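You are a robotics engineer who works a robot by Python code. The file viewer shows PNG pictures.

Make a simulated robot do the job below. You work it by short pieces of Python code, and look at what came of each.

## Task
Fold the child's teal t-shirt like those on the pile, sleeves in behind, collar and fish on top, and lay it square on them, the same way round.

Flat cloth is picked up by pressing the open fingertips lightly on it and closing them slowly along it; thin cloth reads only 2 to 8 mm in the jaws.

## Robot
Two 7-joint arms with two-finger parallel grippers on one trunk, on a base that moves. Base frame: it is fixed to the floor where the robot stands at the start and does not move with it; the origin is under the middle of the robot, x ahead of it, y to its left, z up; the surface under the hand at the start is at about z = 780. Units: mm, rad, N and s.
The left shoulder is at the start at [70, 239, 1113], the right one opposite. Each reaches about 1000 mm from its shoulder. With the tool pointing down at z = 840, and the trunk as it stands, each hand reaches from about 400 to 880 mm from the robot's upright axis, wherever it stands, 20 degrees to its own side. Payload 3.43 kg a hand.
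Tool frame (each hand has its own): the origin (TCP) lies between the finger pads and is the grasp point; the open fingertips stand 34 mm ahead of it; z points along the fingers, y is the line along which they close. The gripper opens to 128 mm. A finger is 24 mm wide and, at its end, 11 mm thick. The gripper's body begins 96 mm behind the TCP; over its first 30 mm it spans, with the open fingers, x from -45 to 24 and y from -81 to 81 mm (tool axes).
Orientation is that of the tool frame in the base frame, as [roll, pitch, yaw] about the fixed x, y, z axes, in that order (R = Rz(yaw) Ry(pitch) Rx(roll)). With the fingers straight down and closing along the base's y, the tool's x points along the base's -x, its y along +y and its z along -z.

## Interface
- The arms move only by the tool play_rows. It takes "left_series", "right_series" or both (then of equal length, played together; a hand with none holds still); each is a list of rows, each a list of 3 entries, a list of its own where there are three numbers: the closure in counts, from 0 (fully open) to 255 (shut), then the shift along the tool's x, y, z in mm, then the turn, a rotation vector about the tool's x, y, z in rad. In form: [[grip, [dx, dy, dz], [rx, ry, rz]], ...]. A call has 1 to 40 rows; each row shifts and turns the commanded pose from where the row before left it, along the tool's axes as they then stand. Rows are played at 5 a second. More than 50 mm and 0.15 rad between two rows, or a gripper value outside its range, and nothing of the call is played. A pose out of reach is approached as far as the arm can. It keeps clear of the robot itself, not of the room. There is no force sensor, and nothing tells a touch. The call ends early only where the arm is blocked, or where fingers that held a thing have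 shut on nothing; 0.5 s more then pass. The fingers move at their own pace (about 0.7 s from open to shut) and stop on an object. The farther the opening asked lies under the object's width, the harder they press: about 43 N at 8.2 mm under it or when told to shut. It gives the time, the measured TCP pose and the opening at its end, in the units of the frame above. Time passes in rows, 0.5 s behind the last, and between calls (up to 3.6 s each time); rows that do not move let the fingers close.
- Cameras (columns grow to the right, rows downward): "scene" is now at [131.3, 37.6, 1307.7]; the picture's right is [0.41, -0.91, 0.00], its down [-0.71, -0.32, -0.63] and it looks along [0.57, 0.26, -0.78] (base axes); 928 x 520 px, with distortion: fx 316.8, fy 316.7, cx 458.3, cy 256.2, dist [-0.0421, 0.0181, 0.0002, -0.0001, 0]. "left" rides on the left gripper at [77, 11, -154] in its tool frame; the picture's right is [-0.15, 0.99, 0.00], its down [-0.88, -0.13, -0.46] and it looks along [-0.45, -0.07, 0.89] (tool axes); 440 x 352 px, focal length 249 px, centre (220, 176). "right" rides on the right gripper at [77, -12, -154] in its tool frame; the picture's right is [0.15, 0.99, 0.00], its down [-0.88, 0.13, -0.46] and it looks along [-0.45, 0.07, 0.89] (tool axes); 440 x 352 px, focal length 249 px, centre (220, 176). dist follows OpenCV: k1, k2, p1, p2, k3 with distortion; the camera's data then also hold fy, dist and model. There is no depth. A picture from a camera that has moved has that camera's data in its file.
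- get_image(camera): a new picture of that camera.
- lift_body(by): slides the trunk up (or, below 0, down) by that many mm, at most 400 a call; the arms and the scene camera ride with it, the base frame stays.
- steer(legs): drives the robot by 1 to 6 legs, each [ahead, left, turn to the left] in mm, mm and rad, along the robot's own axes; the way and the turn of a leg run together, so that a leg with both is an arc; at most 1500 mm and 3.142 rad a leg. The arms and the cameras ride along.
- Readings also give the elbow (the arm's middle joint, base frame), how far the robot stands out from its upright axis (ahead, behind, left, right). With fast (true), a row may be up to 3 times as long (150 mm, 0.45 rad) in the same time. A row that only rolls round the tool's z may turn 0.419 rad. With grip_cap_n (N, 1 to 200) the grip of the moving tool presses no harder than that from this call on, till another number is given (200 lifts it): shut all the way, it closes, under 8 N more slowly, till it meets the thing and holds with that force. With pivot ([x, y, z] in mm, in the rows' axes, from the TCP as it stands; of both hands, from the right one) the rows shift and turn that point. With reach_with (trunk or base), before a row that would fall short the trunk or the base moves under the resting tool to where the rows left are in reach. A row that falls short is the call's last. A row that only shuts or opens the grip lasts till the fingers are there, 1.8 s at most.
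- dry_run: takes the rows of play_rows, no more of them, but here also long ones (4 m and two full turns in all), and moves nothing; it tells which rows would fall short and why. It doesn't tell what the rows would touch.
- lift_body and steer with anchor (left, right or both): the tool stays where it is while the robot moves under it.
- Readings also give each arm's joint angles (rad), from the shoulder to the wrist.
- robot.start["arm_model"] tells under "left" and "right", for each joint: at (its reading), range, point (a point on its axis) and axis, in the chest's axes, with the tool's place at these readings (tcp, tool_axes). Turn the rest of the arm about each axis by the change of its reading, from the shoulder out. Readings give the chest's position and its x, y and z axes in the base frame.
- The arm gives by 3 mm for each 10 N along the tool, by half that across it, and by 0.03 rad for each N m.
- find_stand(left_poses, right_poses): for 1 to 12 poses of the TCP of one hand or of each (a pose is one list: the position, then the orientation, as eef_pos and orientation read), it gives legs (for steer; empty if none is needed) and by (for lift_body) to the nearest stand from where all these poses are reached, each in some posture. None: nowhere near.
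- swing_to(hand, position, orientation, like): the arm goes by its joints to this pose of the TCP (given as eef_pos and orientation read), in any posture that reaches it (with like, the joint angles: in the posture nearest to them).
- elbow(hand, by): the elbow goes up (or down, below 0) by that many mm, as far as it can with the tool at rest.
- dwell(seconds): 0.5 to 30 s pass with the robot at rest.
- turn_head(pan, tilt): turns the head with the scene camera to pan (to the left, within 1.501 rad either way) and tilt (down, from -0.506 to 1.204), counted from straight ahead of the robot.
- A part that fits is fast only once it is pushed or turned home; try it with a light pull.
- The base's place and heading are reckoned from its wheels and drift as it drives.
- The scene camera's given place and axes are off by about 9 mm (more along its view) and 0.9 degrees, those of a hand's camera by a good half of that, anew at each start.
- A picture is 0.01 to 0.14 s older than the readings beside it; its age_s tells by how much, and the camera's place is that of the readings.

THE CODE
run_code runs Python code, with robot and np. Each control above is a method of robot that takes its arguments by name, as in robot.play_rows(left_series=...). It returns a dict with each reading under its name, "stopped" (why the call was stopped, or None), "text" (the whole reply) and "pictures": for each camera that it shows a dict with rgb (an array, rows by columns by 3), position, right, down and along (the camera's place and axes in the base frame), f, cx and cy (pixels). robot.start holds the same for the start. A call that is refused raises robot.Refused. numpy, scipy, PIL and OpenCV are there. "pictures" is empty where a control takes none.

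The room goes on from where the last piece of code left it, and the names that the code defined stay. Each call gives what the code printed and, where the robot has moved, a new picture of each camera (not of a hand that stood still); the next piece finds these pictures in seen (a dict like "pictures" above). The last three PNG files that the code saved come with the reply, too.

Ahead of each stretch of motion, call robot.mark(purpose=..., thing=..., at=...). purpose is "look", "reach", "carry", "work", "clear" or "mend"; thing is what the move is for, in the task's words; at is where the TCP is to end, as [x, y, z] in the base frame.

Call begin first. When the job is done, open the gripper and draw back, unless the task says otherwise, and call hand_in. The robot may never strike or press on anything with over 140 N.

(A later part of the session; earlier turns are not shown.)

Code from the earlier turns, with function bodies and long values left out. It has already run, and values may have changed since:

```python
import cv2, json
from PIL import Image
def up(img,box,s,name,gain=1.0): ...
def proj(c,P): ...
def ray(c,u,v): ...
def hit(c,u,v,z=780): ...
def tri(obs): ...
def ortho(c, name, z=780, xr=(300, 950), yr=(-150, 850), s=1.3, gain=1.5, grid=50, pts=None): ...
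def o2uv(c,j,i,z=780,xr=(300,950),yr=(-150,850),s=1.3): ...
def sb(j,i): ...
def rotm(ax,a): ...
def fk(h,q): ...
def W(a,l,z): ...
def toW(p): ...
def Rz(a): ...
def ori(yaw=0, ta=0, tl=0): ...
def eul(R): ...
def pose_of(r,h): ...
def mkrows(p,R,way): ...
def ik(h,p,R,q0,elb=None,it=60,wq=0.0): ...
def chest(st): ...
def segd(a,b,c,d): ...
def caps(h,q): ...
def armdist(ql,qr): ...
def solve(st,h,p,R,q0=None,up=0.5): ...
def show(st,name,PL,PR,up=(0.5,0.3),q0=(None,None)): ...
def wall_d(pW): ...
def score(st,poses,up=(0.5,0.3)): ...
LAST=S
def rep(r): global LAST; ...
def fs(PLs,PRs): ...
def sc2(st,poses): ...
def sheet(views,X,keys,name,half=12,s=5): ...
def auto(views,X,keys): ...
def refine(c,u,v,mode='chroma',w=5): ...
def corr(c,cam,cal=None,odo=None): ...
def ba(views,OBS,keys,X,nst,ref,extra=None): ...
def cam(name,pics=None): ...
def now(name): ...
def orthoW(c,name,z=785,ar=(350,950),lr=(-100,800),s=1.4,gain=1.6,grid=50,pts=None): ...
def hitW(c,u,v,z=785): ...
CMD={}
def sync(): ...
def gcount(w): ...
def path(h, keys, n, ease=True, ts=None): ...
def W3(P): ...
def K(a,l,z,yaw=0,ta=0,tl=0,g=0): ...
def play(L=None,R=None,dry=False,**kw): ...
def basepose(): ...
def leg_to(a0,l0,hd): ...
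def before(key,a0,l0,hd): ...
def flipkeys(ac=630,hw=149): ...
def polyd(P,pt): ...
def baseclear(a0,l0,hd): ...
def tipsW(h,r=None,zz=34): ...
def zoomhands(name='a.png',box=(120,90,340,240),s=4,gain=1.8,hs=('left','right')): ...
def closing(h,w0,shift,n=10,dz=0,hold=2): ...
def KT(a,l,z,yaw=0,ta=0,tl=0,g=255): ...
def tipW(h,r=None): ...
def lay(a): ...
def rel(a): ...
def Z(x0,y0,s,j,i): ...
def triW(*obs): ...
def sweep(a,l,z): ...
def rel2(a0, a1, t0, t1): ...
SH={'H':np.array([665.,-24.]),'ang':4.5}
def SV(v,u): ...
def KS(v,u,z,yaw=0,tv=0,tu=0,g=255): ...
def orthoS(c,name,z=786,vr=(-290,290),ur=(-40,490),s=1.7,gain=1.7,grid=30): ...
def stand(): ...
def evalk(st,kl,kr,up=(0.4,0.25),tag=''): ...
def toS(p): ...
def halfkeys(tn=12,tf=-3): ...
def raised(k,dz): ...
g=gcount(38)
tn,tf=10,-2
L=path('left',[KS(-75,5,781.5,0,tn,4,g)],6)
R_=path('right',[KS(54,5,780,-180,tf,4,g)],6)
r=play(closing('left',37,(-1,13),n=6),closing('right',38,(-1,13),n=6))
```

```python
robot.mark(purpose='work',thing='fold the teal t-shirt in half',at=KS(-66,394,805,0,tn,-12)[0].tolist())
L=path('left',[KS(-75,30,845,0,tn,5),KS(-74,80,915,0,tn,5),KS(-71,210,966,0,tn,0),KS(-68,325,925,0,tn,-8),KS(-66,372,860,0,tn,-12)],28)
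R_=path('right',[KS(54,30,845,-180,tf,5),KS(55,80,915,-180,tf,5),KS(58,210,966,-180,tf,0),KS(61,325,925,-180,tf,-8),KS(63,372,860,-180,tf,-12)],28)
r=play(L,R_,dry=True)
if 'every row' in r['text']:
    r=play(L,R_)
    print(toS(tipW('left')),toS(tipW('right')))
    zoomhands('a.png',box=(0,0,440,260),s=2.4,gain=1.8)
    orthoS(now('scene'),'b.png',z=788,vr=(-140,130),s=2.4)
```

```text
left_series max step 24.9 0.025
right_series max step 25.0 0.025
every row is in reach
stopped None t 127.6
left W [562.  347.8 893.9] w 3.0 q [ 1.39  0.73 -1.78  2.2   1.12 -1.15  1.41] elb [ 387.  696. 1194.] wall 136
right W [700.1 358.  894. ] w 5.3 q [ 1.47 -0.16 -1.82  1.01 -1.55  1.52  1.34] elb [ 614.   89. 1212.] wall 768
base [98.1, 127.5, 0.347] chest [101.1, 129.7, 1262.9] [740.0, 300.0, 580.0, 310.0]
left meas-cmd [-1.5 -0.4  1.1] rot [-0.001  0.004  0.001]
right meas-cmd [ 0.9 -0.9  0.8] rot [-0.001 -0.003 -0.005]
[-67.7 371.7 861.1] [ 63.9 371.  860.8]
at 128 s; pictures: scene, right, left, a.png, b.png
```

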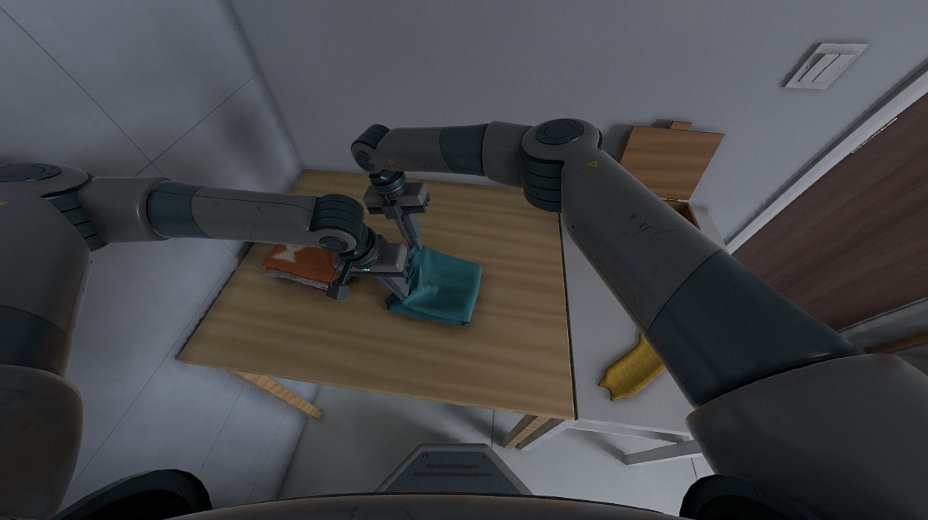

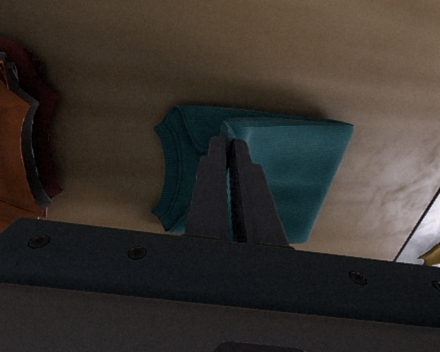

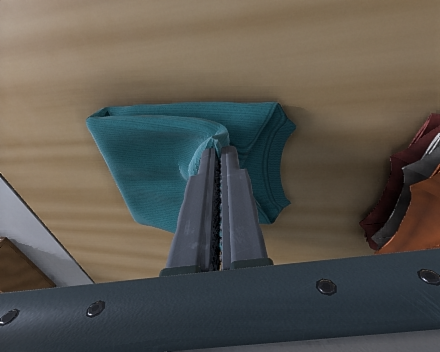

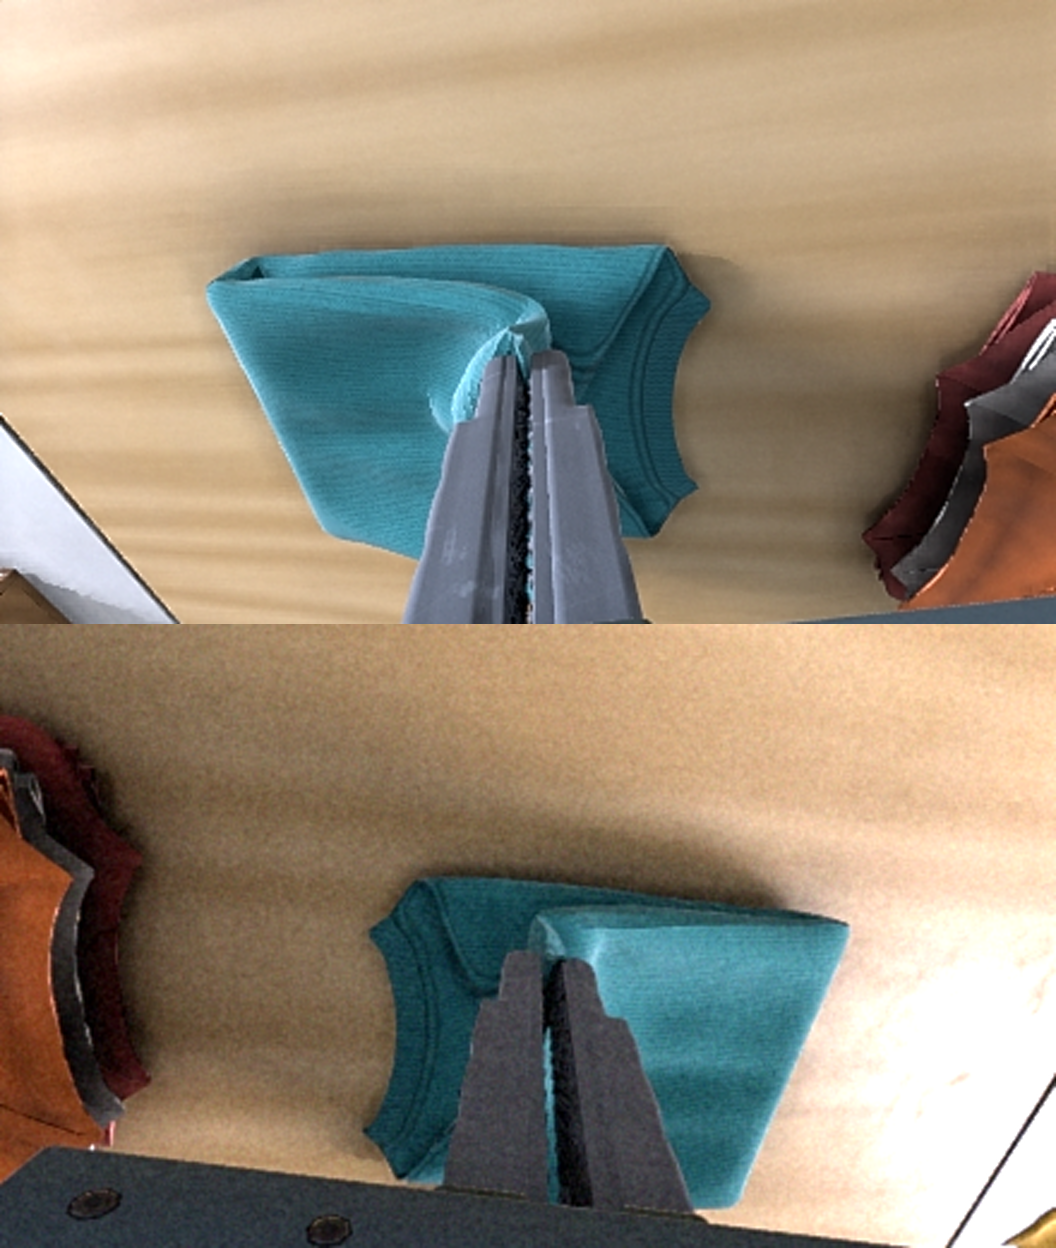

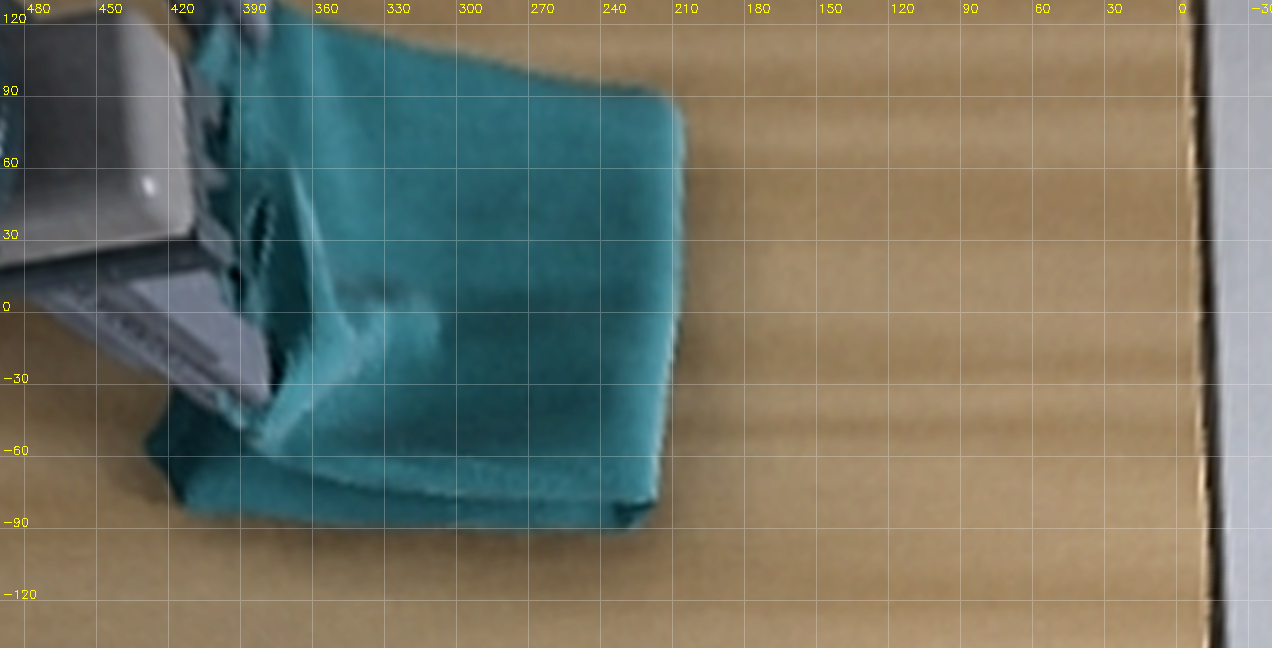

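```python
r=robot.elbow(hand='left',by=150);rep(r)
L=path('left',[KS(-67,388,830,0,tn,-12),KS(-67,394,803,0,tn,-12)],7)
R_=path('right',[KS(62,386,830,-180,tf,-12),KS(62,391,803,-180,tf,-12)],7)
r=play(L,R_,dry=True)
if 'every row' in r['text'] and wall_d(toW(LAST['left_elbow']))>150:
    r=play(L,R_)
    print(toS(tipW('left')),toS(tipW('right')))
    zoomhands('a.png',box=(0,0,440,260),s=2.4,gain=1.8)
    orthoS(now('scene'),'b.png',z=795,vr=(-140,130),ur=(160,500),s=3.2)
```

```text
stopped None t 129.3
left W [562.  348.4 893.7] w 3.0 q [ 1.85  0.52 -2.4   2.2   1.09 -0.67  1.71] elb [ 444.  637. 1345.] wall 201
right W [699.9 358.7 893.9] w 5.3 q [ 1.47 -0.16 -1.82  1.01 -1.55  1.52  1.34] elb [ 614.   89. 1212.] wall 768
base [98.1, 127.5, 0.347] chest [101.2, 129.8, 1262.8] [740.0, 300.0, 520.0, 310.0]
left_series max step 11.3 0.0
right_series max step 11.1 0.0
every row is in reach
stopped None t 131.4
left W [558.6 369.5 836.5] w 3.0 q [ 1.6   0.65 -2.24  2.13  1.01 -0.8   1.56] elb [ 416.  678. 1253.] wall 158
right W [697.3 377.3 836.6] w 5.3 q [ 1.37 -0.25 -1.86  0.82 -1.59  1.47  1.27] elb [ 589.  120. 1173.] wall 734
base [98.1, 127.5, 0.347] chest [100.9, 129.9, 1262.8] [740.0, 300.0, 560.0, 310.0]
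left meas-cmd [-2.2 -0.5  0.7] rot [-0.     0.002  0.001]
right meas-cmd [ 0.6 -0.5  0.4] rot [-0.001 -0.003 -0.005]
[-69.3 393.7 803.7] [ 62.6 390.4 803.4]
at 131 s; pictures: scene, right, left, a.png, b.png
```

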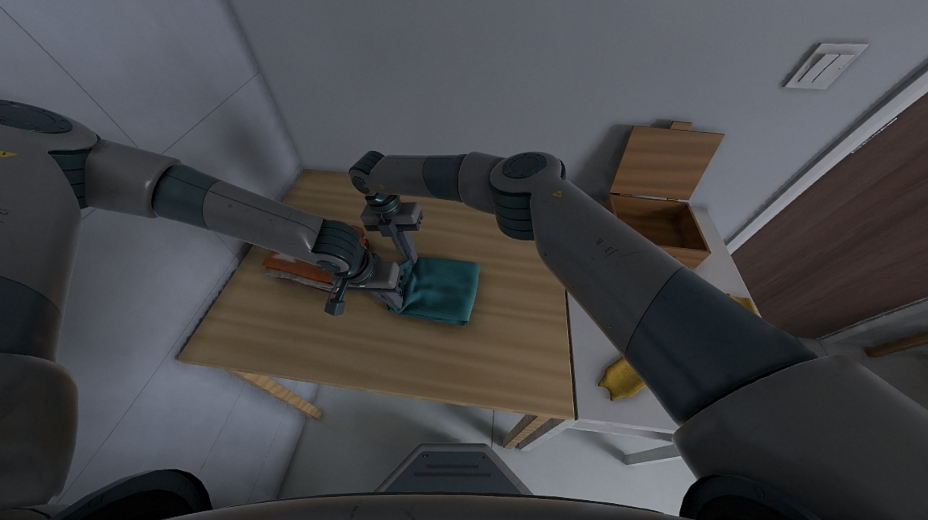

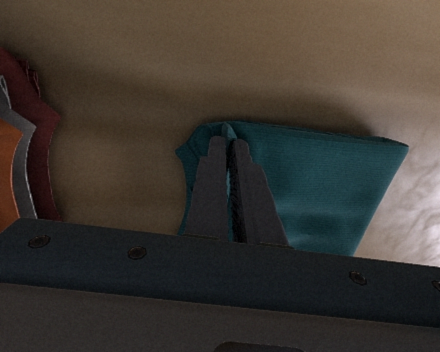

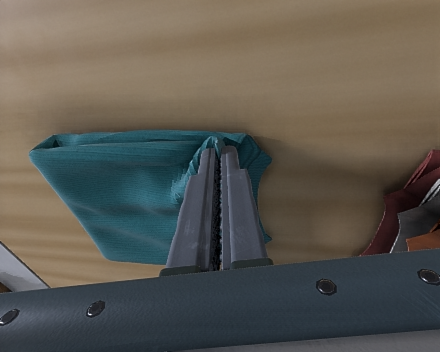

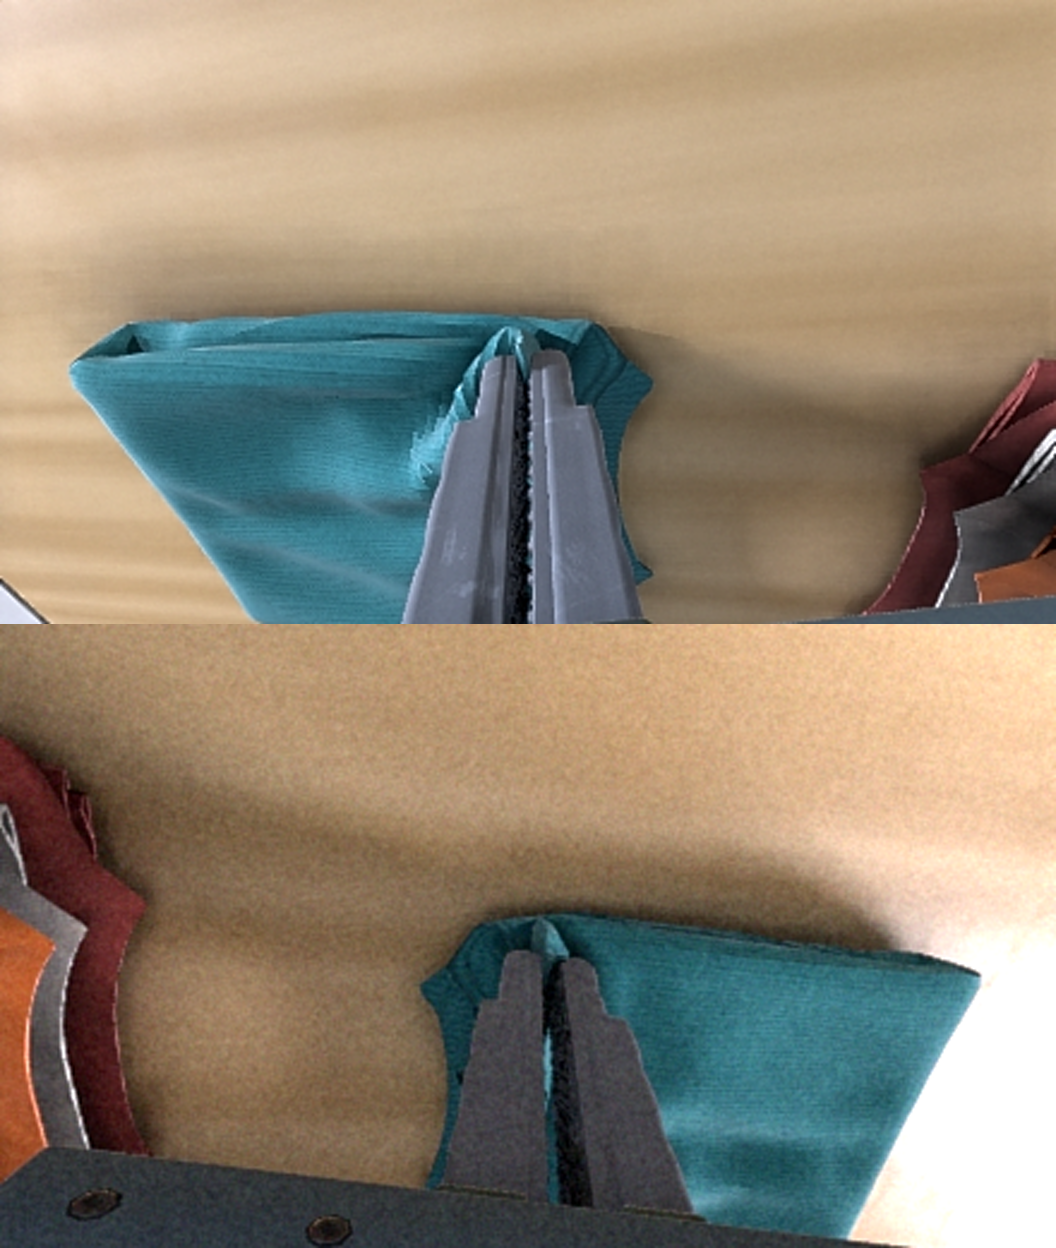

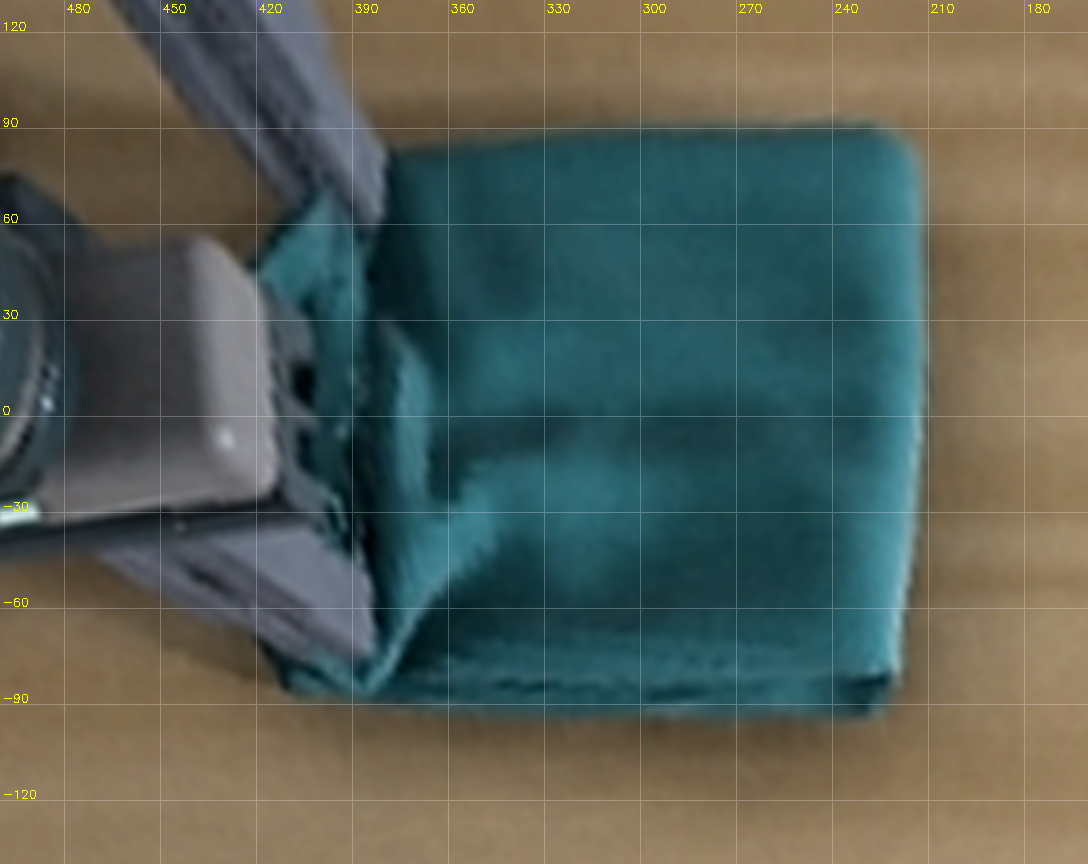

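```python
robot.mark(purpose='clear',thing='hem of the folded teal t-shirt',at=KS(-67,420,850,0,tn,8)[0].tolist())
def rel3(v,yaw,tv,u0):
    return [KS(v,u0+du+w/2,z,yaw,tv,tl,gcount(w)) for du,z,w,tl in[(-3,805,14,-11),(0,806,26,-8),(6,806,36,-5),(13,805,40,-2),(20,804,40,1),(24,809,40,4),(20,826,40,7),(10,850,40,10)]]
r=play(rel3(-67,0,tn,394),rel3(62,-180,tf,391),dry=True)
if 'every row' in r['text']:
    r=play(rel3(-67,0,tn,394),rel3(62,-180,tf,391))
    zoomhands('a.png',box=(0,40,330,280),s=3,gain=1.8)
    orthoS(now('scene'),'b.png',z=795,vr=(-140,130),ur=(160,500),s=3.2)
```

```text
left_series max step 26.5 0.052
right_series max step 26.5 0.052
every row is in reach
stopped None t 133.6
left W [557.3 387.5 883.6] w 39.9 q [ 1.64  0.52 -2.13  2.18  1.11 -1.29  1.61] elb [ 457.  634. 1274.] wall 206
right W [695.6 394.6 884. ] w 40.3 q [ 1.41 -0.01 -1.73  1.21 -1.61  1.21  1.37] elb [ 636.   29. 1191.] wall 830
base [98.1, 127.5, 0.347] chest [101.3, 129.6, 1264.4] [740.0, 300.0, 510.0, 300.0]
left meas-cmd [-2.2  0.3  0.6] rot [0.    0.001 0.002]
right meas-cmd [ 0.2 -0.2  0.5] rot [-0.004 -0.004 -0.005]
at 134 s; pictures: scene, right, left, a.png, b.png
```

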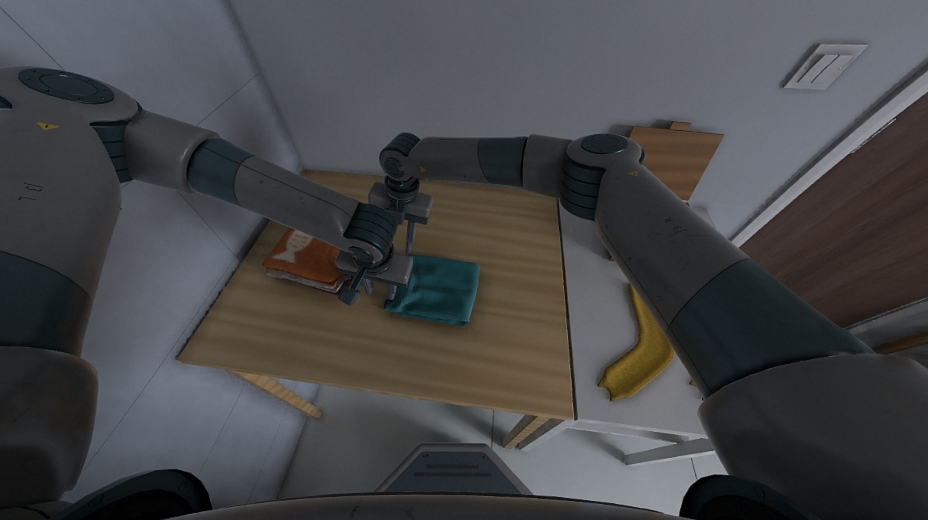

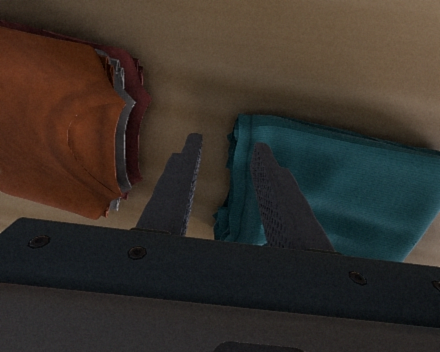

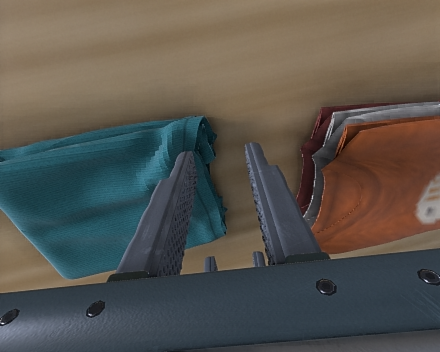

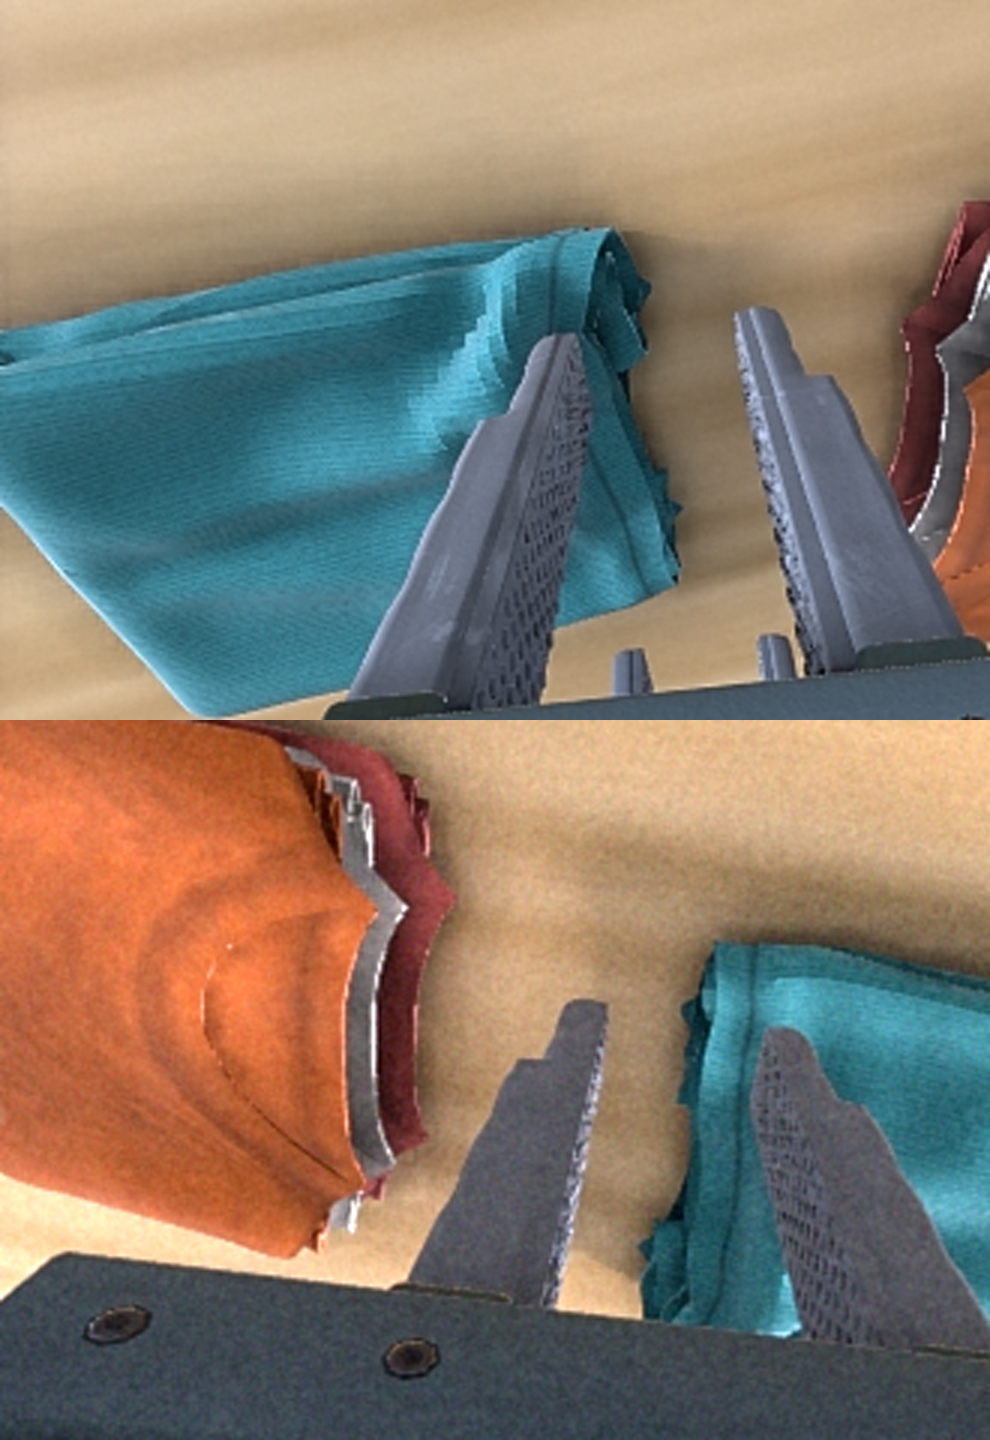

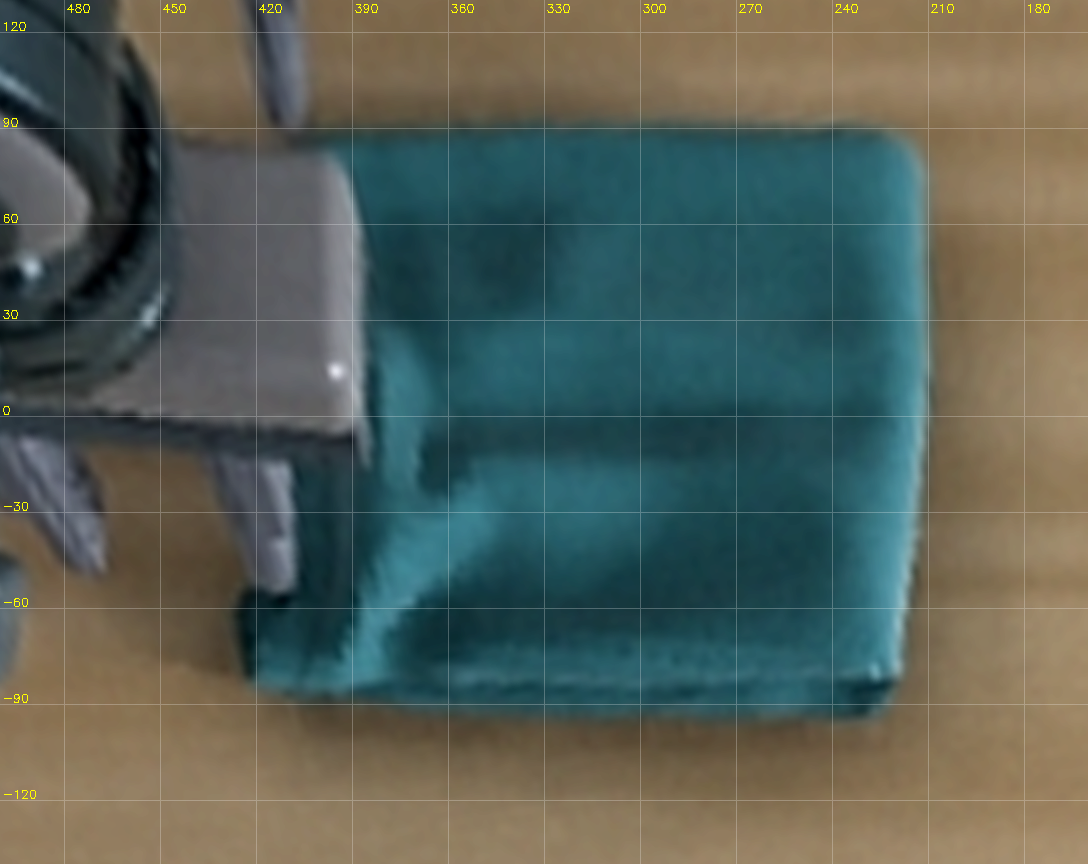

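```python
cs=now('scene');cl=now('left');cr=now('right');Ppk={'scene':cs,'left':cl,'right':cr}
def Lz(j,i): return (j/3-.33,40+i/3-.33)
def Rzz(j,i): return (j/3-.33,40+(i-720)/3-.33)
def triS(*obs):
    p,e=tri(obs);return toS(toW(p)),e
print('collar near',triS((cl,*Lz(652,290)),(cr,*Rzz(637,1248))))
print('collar far',triS((cl,*Lz(683,508)),(cr,*Rzz(681,1012))))
print('hem far corner',triS((cl,*Lz(679,583)),(cr,*Rzz(716,942))))
o=[orthoS(c,None,z=z,vr=(-110,110),ur=(340,460),s=3,gain=gn,grid=10) for z in(784,803) for c,gn in((cl,1.8),(cr,2.5))]
Image.fromarray(np.hstack(o)).save('a.png')
def carrykeys():
    kl=[KS(-66,412,790,0,tn,-10),KS(-66,420,900,0,tn,5),KT(588,520,1040,0,tn,25),KT(592,705,1050,0,tn,45),KT(592,640,990,0,tn,42),KT(592,570,915,0,tn,40),KT(592,530,865,0,tn,40)]
    kr=[KS(58,412,790,-180,tf,-10),KS(58,420,900,-180,tf,5),KT(712,525,1040,-180,tf,25),KT(716,705,1050,-180,tf,45),KT(716,640,990,-180,tf,42),KT(716,570,915,-180,tf,40),KT(716,530,865,-180,tf,40)]
    return kl,kr
kl,kr=carrykeys()
for st in[(125,70,42),(135,80,50),(150,100,52)]:
    print(st,baseclear(*st))
    for a,b in list(zip(kl,kr))[::3]+[(kl[2],kr[2])]: evalk(st+(150,),a,b,up=(0.0,0.0))
```

```text
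collar near (array([-57.4, 430.8, 786.5]), [array([-0.9,  0.2]), array([-0.7, -0.1])])
collar far (array([ 48.5, 428.7, 785.7]), [array([-0.7,  0.1]), array([-0.8, -0.1])])
hem far corner (array([ 78.6, 419.9, 799.6]), [array([-0.7,  0.1]), array([-0.9, -0.2])])
(125, 70, 42) {'pedal': 71, 'bin': 118, 'leg': 53, 'rack': 277}
        L 0 [ 1.23  0.28 -1.7   1.7   1.2  -1.15  0.84] elb [ 254.  625. 1122.] wall 193 | R 0 [ 1.3   0.36 -1.69  1.31 -1.72  1.47  1.64] elb [ 714.  115. 1151.] | gap 62
        L 0 [ 1.53  0.37 -1.58  1.64  0.76 -1.76  0.4 ] elb [ 240.  663. 1248.] wall 153 | R 0 [ 1.54  0.22 -1.58  1.07 -1.54  0.76  1.55] elb [ 695.  177. 1251.] | gap 62
        L 0 [ 1.24  0.14 -1.69  1.67  0.62 -1.83  0.73] elb [ 300.  586. 1122.] wall 236 | R 0 [ 1.33  0.57 -1.71  1.53 -1.89  0.61  1.8 ] elb [ 746.   33. 1168.] | gap 62
        L 0 [ 1.59  0.24 -1.56  1.78  1.17 -1.77  0.73] elb [ 287.  630. 1276.] wall 191 | R 0 [ 1.6   0.49 -1.56  1.5  -1.59  1.16  1.74] elb [ 746.   74. 1274.] | gap 63
(135, 80, 50) {'pedal': 70, 'bin': 117, 'leg': 32, 'rack': 277}
        L 0 [ 1.21  0.12 -1.7   1.62  1.21 -1.18  0.77] elb [ 240.  609. 1112.] wall 207 | R 0 [ 1.31  0.58 -1.72  1.52 -1.71  1.44  1.77] elb [ 756.  123. 1162.] | gap 62
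        L 0 [ 1.53  0.19 -1.58  1.55  0.75 -1.73  0.36] elb [ 233.  647. 1247.] wall 168 | R 0 [ 1.54  0.48 -1.59  1.33 -1.7   0.76  1.76] elb [ 746.  177. 1252.] | gap 62
        L 0 [ 1.22 -0.02 -1.69  1.59  0.59 -1.81  0.66] elb [ 285.  570. 1114.] wall 251 | R 0 [ 1.34  0.79 -1.76  1.71 -2.05  0.58  2.  ] elb [ 781.   42. 1183.] | gap 62
        L 0 [ 1.6   0.07 -1.56  1.7   1.16 -1.74  0.68] elb [ 275.  616. 1276.] wall 204 | R 0 [ 1.59  0.72 -1.55  1.69 -1.64  1.17  1.86] elb [ 782.   78. 1273.] | gap 63
(150, 100, 52) {'pedal': 56, 'bin': 104, 'leg': 13, 'rack': 286}
        L 0 [ 1.2   0.08 -1.7   1.67  1.18 -1.2   0.82] elb [ 247.  621. 1105.] wall 196 | R 0 [ 1.31  0.67 -1.74  1.65 -1.73  1.42  1.85] elb [ 782.  131. 1166.] | gap 62
        L 0 [ 1.53  0.16 -1.58  1.61  0.75 -1.77  0.4 ] elb [ 240.  663. 1246.] wall 153 | R 0 [ 1.54  0.57 -1.59  1.48 -1.79  0.77  1.89] elb [ 776.  180. 1252.] | gap 62
        L 0 [ 1.2  -0.06 -1.7   1.62  0.57 -1.85  0.68] elb [ 293.  581. 1107.] wall 241 | R 0 [ 1.35  0.87 -1.79  1.82 -2.16  0.59  2.13] elb [ 803.   49. 1190.] | gap 62
        L 0 [ 1.6   0.03 -1.56  1.74  1.17 -1.76  0.73] elb [ 285.  629. 1277.] wall 192 | R 0 [ 1.59  0.81 -1.55  1.82 -1.66  1.18  1.93] elb [ 805.   83. 1272.] | gap 63
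at 134 s; pictures: a.png
```

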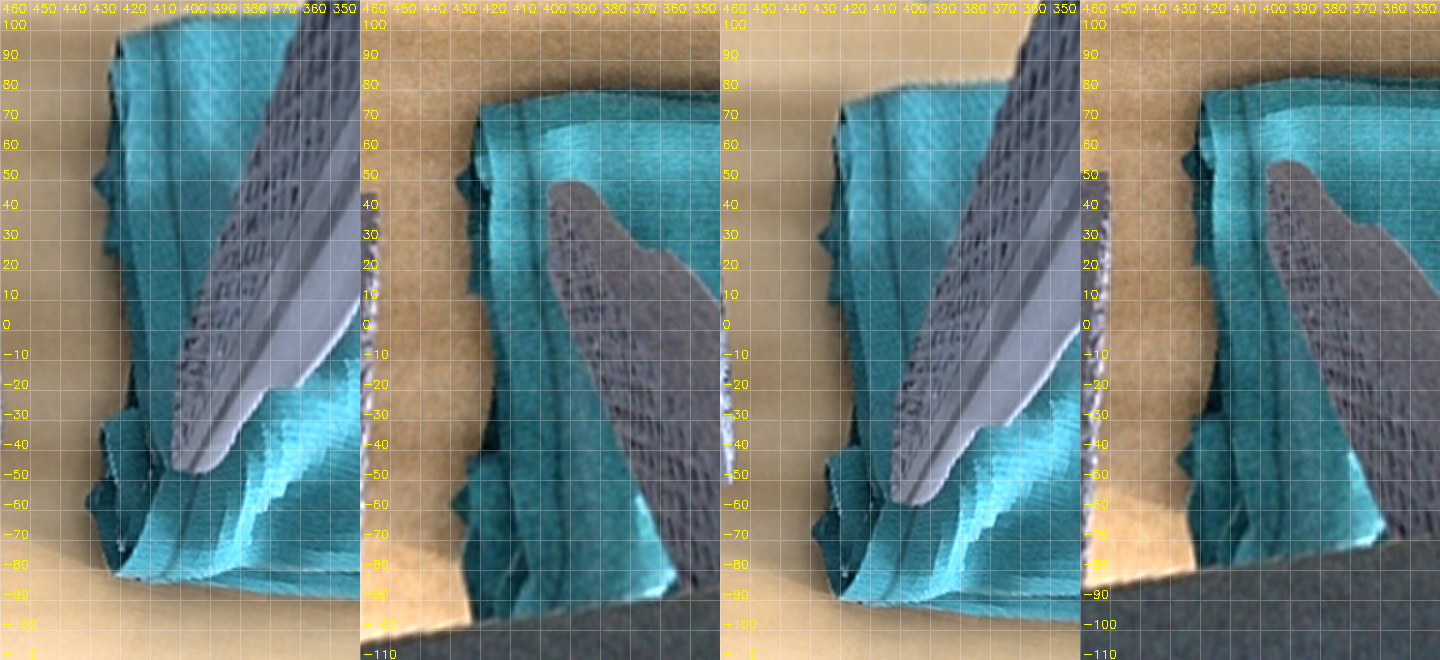

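```python
st2=(95,55,46)
print(baseclear(*st2),[baseclear(*(np.array(stand()[:3])*(1-f)+np.array(st2)*f)) for f in(.25,.5,.75)])
for a,b in list(zip(kl,kr))[::3]: evalk(st2+(150,),a,b,up=(0.0,0.0))
robot.mark(purpose='reach',thing='open end of the folded teal t-shirt',at=KS(-66,412,790,0,tn,-10)[0].tolist())
r=robot.steer(legs=[[float(x) for x in leg_to(*st2)]],anchor='both');rep(r);sync();print(stand())
```

```text
{'pedal': 85, 'bin': 127, 'leg': 79, 'rack': 248} [{'pedal': 57, 'bin': 104, 'leg': 76, 'rack': 268}, {'pedal': 65, 'bin': 110, 'leg': 80, 'rack': 271}, {'pedal': 63, 'bin': 110, 'leg': 81, 'rack': 259}]
        L 0 [ 1.24  0.15 -1.69  1.52  1.28 -1.14  0.7 ] elb [ 229.  587. 1123.] wall 228 | R 0 [ 1.31  0.43 -1.7   1.25 -1.69  1.46  1.58] elb [ 693.  116. 1157.] | gap 62
        L 0 [ 1.53  0.22 -1.58  1.43  0.75 -1.67  0.31] elb [ 223.  621. 1248.] wall 194 | R 0 [ 1.54  0.29 -1.58  0.99 -1.47  0.76  1.44] elb [ 672.  180. 1251.] | gap 62
        L 0 [ 1.25  0.02 -1.68  1.48  0.61 -1.74  0.63] elb [ 271.  548. 1126.] wall 271 | R 0 [ 1.34  0.64 -1.72  1.47 -1.79  0.58  1.7 ] elb [ 726.   34. 1175.] | gap 62
stopped None t 138.8
left W [564.2 376.5 883.9] w 39.9 q [ 1.6  -0.03 -2.02  1.65  1.31 -1.18  1.04] elb [ 306.  544. 1262.] wall 279
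right W [702.  381.4 883.5] w 40.3 q [ 1.44  0.66 -1.75  1.6  -1.67  1.14  1.67] elb [ 730.   14. 1209.] wall 856
base [85.2, 58.6, 0.898] chest [91.3, 67.2, 1262.3] [740.0, 300.0, 300.0, 560.0]
(np.float64(91.37577542891431), np.float64(48.40937579399903), np.float64(44.84557584951896), 149.29999999999995)
at 139 s; pictures: scene, right, left
```

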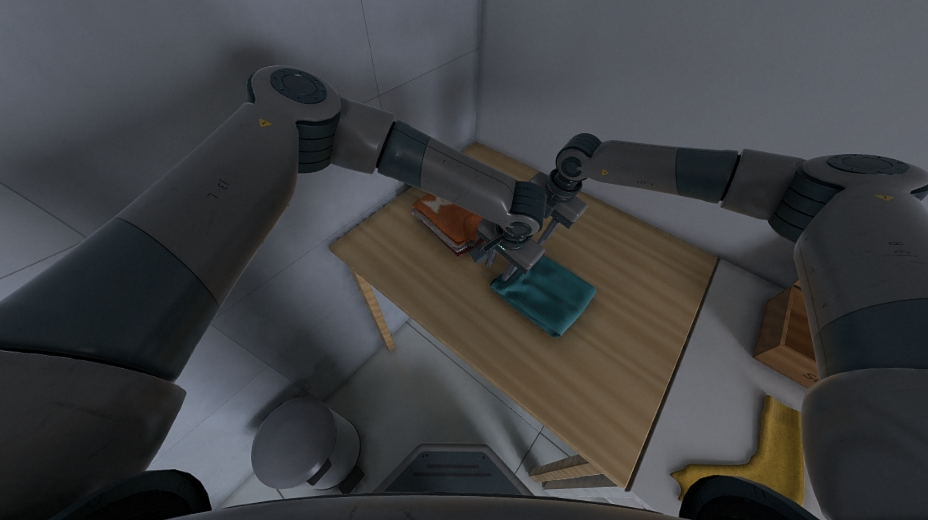

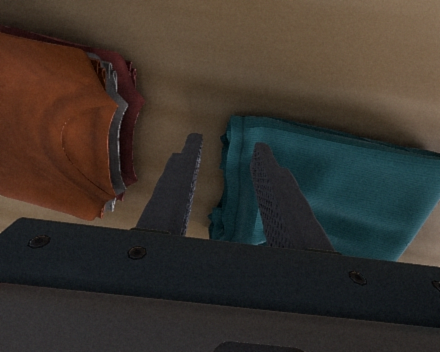

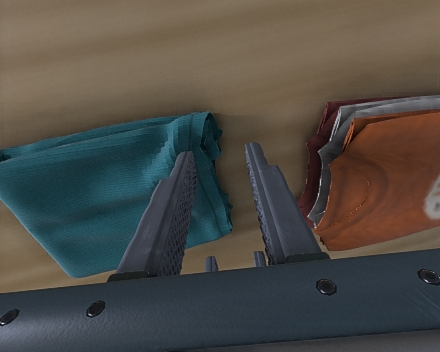

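```python
cs=now('scene');cl=now('left');cr=now('right')
def track(c0,c1,u,v,w=14,srch=16):
    g0=cv2.cvtColor(c0['rgb'],cv2.COLOR_RGB2GRAY);g1=cv2.cvtColor(c1['rgb'],cv2.COLOR_RGB2GRAY)
    p,st_,e=cv2.calcOpticalFlowPyrLK(g0,g1,np.array([[[u,v]]],np.float32),None,winSize=(w,w),maxLevel=1);return tuple(p[0,0])
up(cl['rgb'],(150,90,400,260),5,'a.png',1.7);up(cr['rgb'],(40,30,290,260),4.5,'b.png',2.5)
o=[orthoW(c,None,z=838,ar=(530,780),lr=(460,760),s=2.2,grid=20,gain=gn) for c,gn in((cl,1.6),(cr,2.2))]
o2=[orthoW(c,None,z=838,ar=(530,780),lr=(460,760),s=2.2,grid=20,gain=gn) for c,gn in((Ppk['left'],1.6),(Ppk['right'],2.2))]
Image.fromarray(np.vstack([np.hstack(o),np.hstack(o2)])).save('c.png')
```

```text
at 139 s; pictures: a.png, b.png, c.png
```

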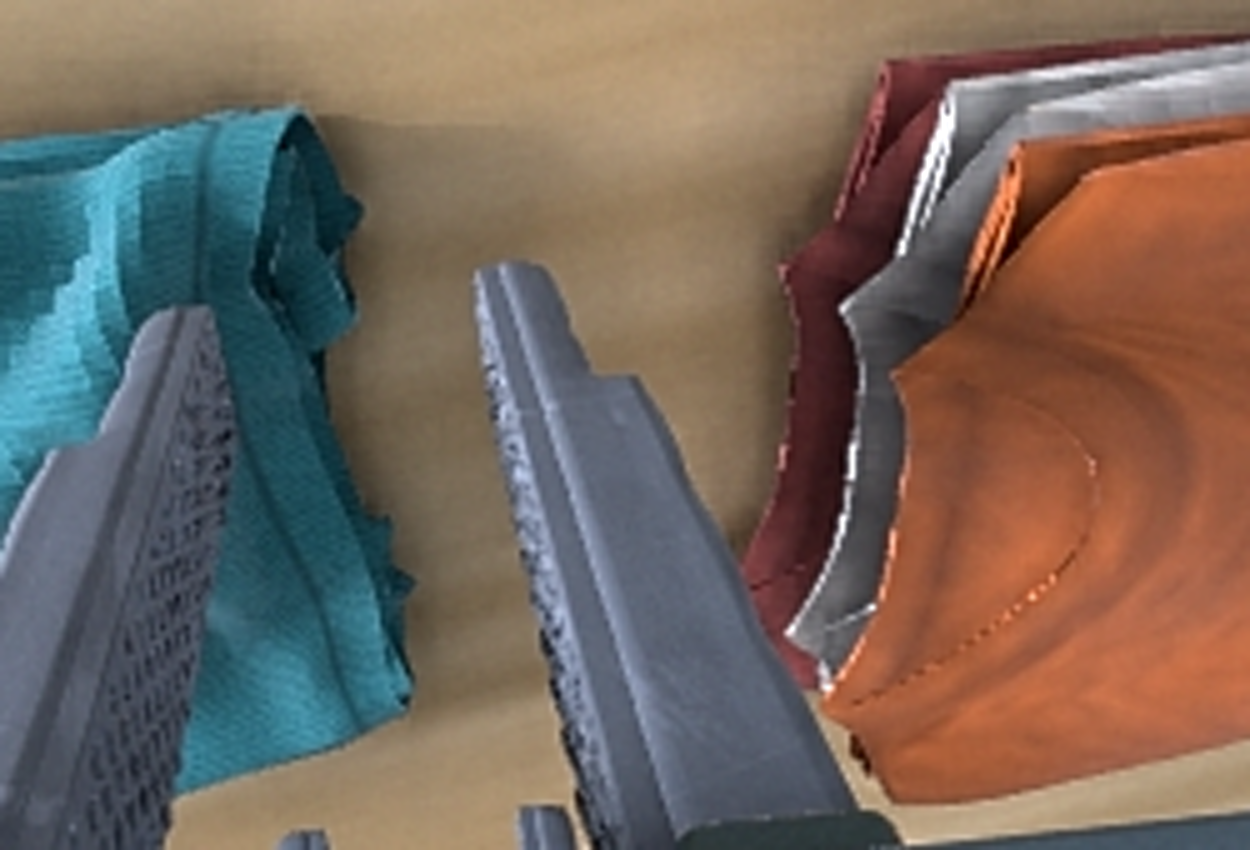

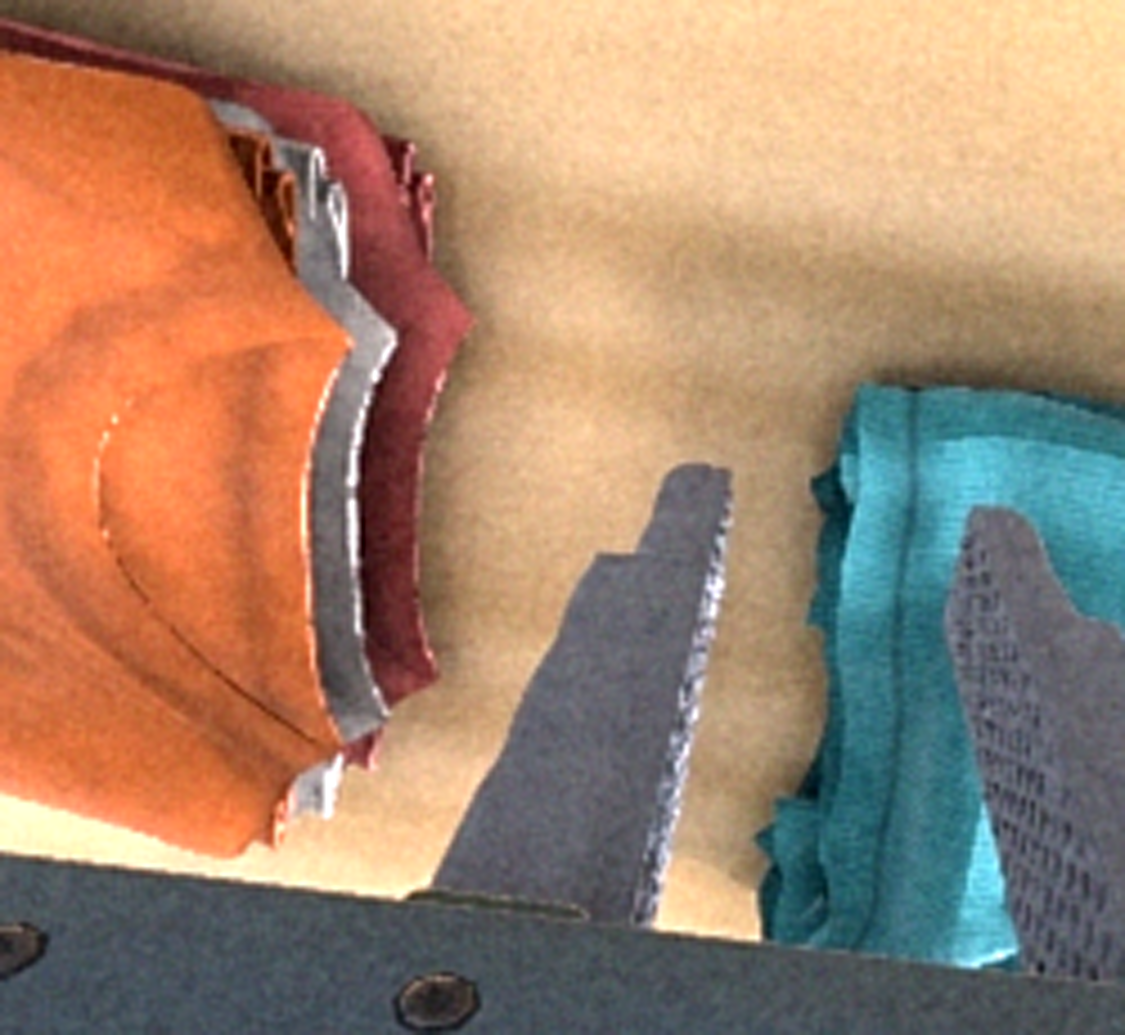

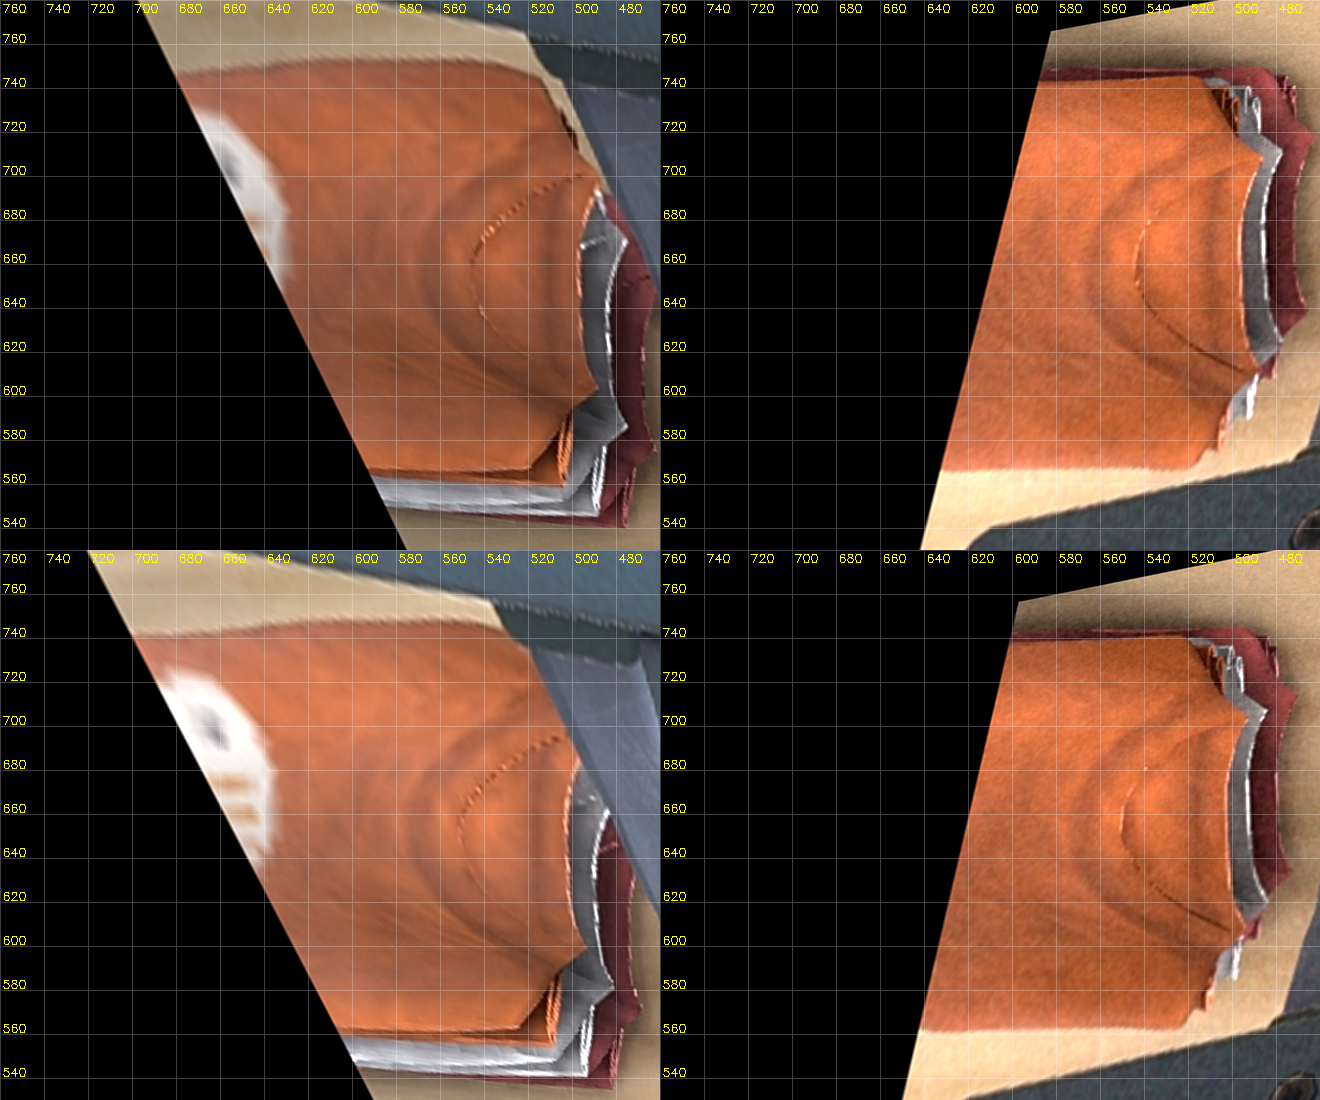

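```python
La=lambda j,i:Z(150,90,5,j,i);Rb=lambda j,i:Z(40,30,4.5,j,i)
cn=triW((cl,*La(364,210)),(cr,*Rb(756,838)));cf=triW((cl,*La(416,583)),(cr,*Rb(811,481)))
print(cn,cf,toS(cn[0]),toS(cf[0]))
print('pile tips',triW((cl,*La(892,375)),(cr,*Rb(340,748))),triW((cl,*La(822,708)),(cr,*Rb(352,345))))
print('pile neck front',triW((cl,*La(1098,500)),(cr,*Rb(99,490))))
d=(toS(cn[0])+toS(cf[0]))[:2]/2-np.array([(-57.4+48.5)/2,(430.8+428.7)/2]);print(d)
SH['H']=SV(*d)
def carrykeys():
    kl=[KS(-64,412,850,0,tn,-14),KS(-64,412,790,0,tn,-14),KS(-64,415,900,0,tn,5),KT(590,520,1040,0,tn,25),KT(596,700,1050,0,tn,45),KT(596,635,990,0,tn,42),KT(596,565,915,0,tn,42),KT(596,520,860,0,tn,45)]
    kr=[KS(56,412,850,-180,tf,-14),KS(56,412,790,-180,tf,-14),KS(56,415,900,-180,tf,5),KT(710,525,1040,-180,tf,25),KT(716,700,1050,-180,tf,45),KT(716,635,990,-180,tf,42),KT(716,565,915,-180,tf,42),KT(716,520,860,-180,tf,45)]
    return kl,kr
kl,kr=carrykeys()
r=robot.dry_run(left_series=mkrows(*CMD['left'],kl),right_series=mkrows(*CMD['right'],kr));print(r['text'])
```

```text
(array([577. , 395.6, 785. ]), [array([-1.4,  0.2]), array([-1.1, -0.2])]) (array([684.3, 401.4, 784.1]), [array([-0.6,  0.1]), array([-0.7, -0.1])]) [-54.8 425.2 785. ] [ 52.6 422.6 784.1]
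pile tips (array([607.8, 491.9, 833.3]), [array([-0.2, -0. ]), array([-0.2,  0. ])]) (array([705.4, 490.3, 833. ]), [array([-1. , -0.1]), array([-1.4, -0. ])])
pile neck front (array([656.5, 551.8, 830.4]), [array([-1.3, -0.2]), array([-1.6,  0.2])])
[ 3.35 -5.85]
every row is in reach
at 139 s; pictures: scene
```

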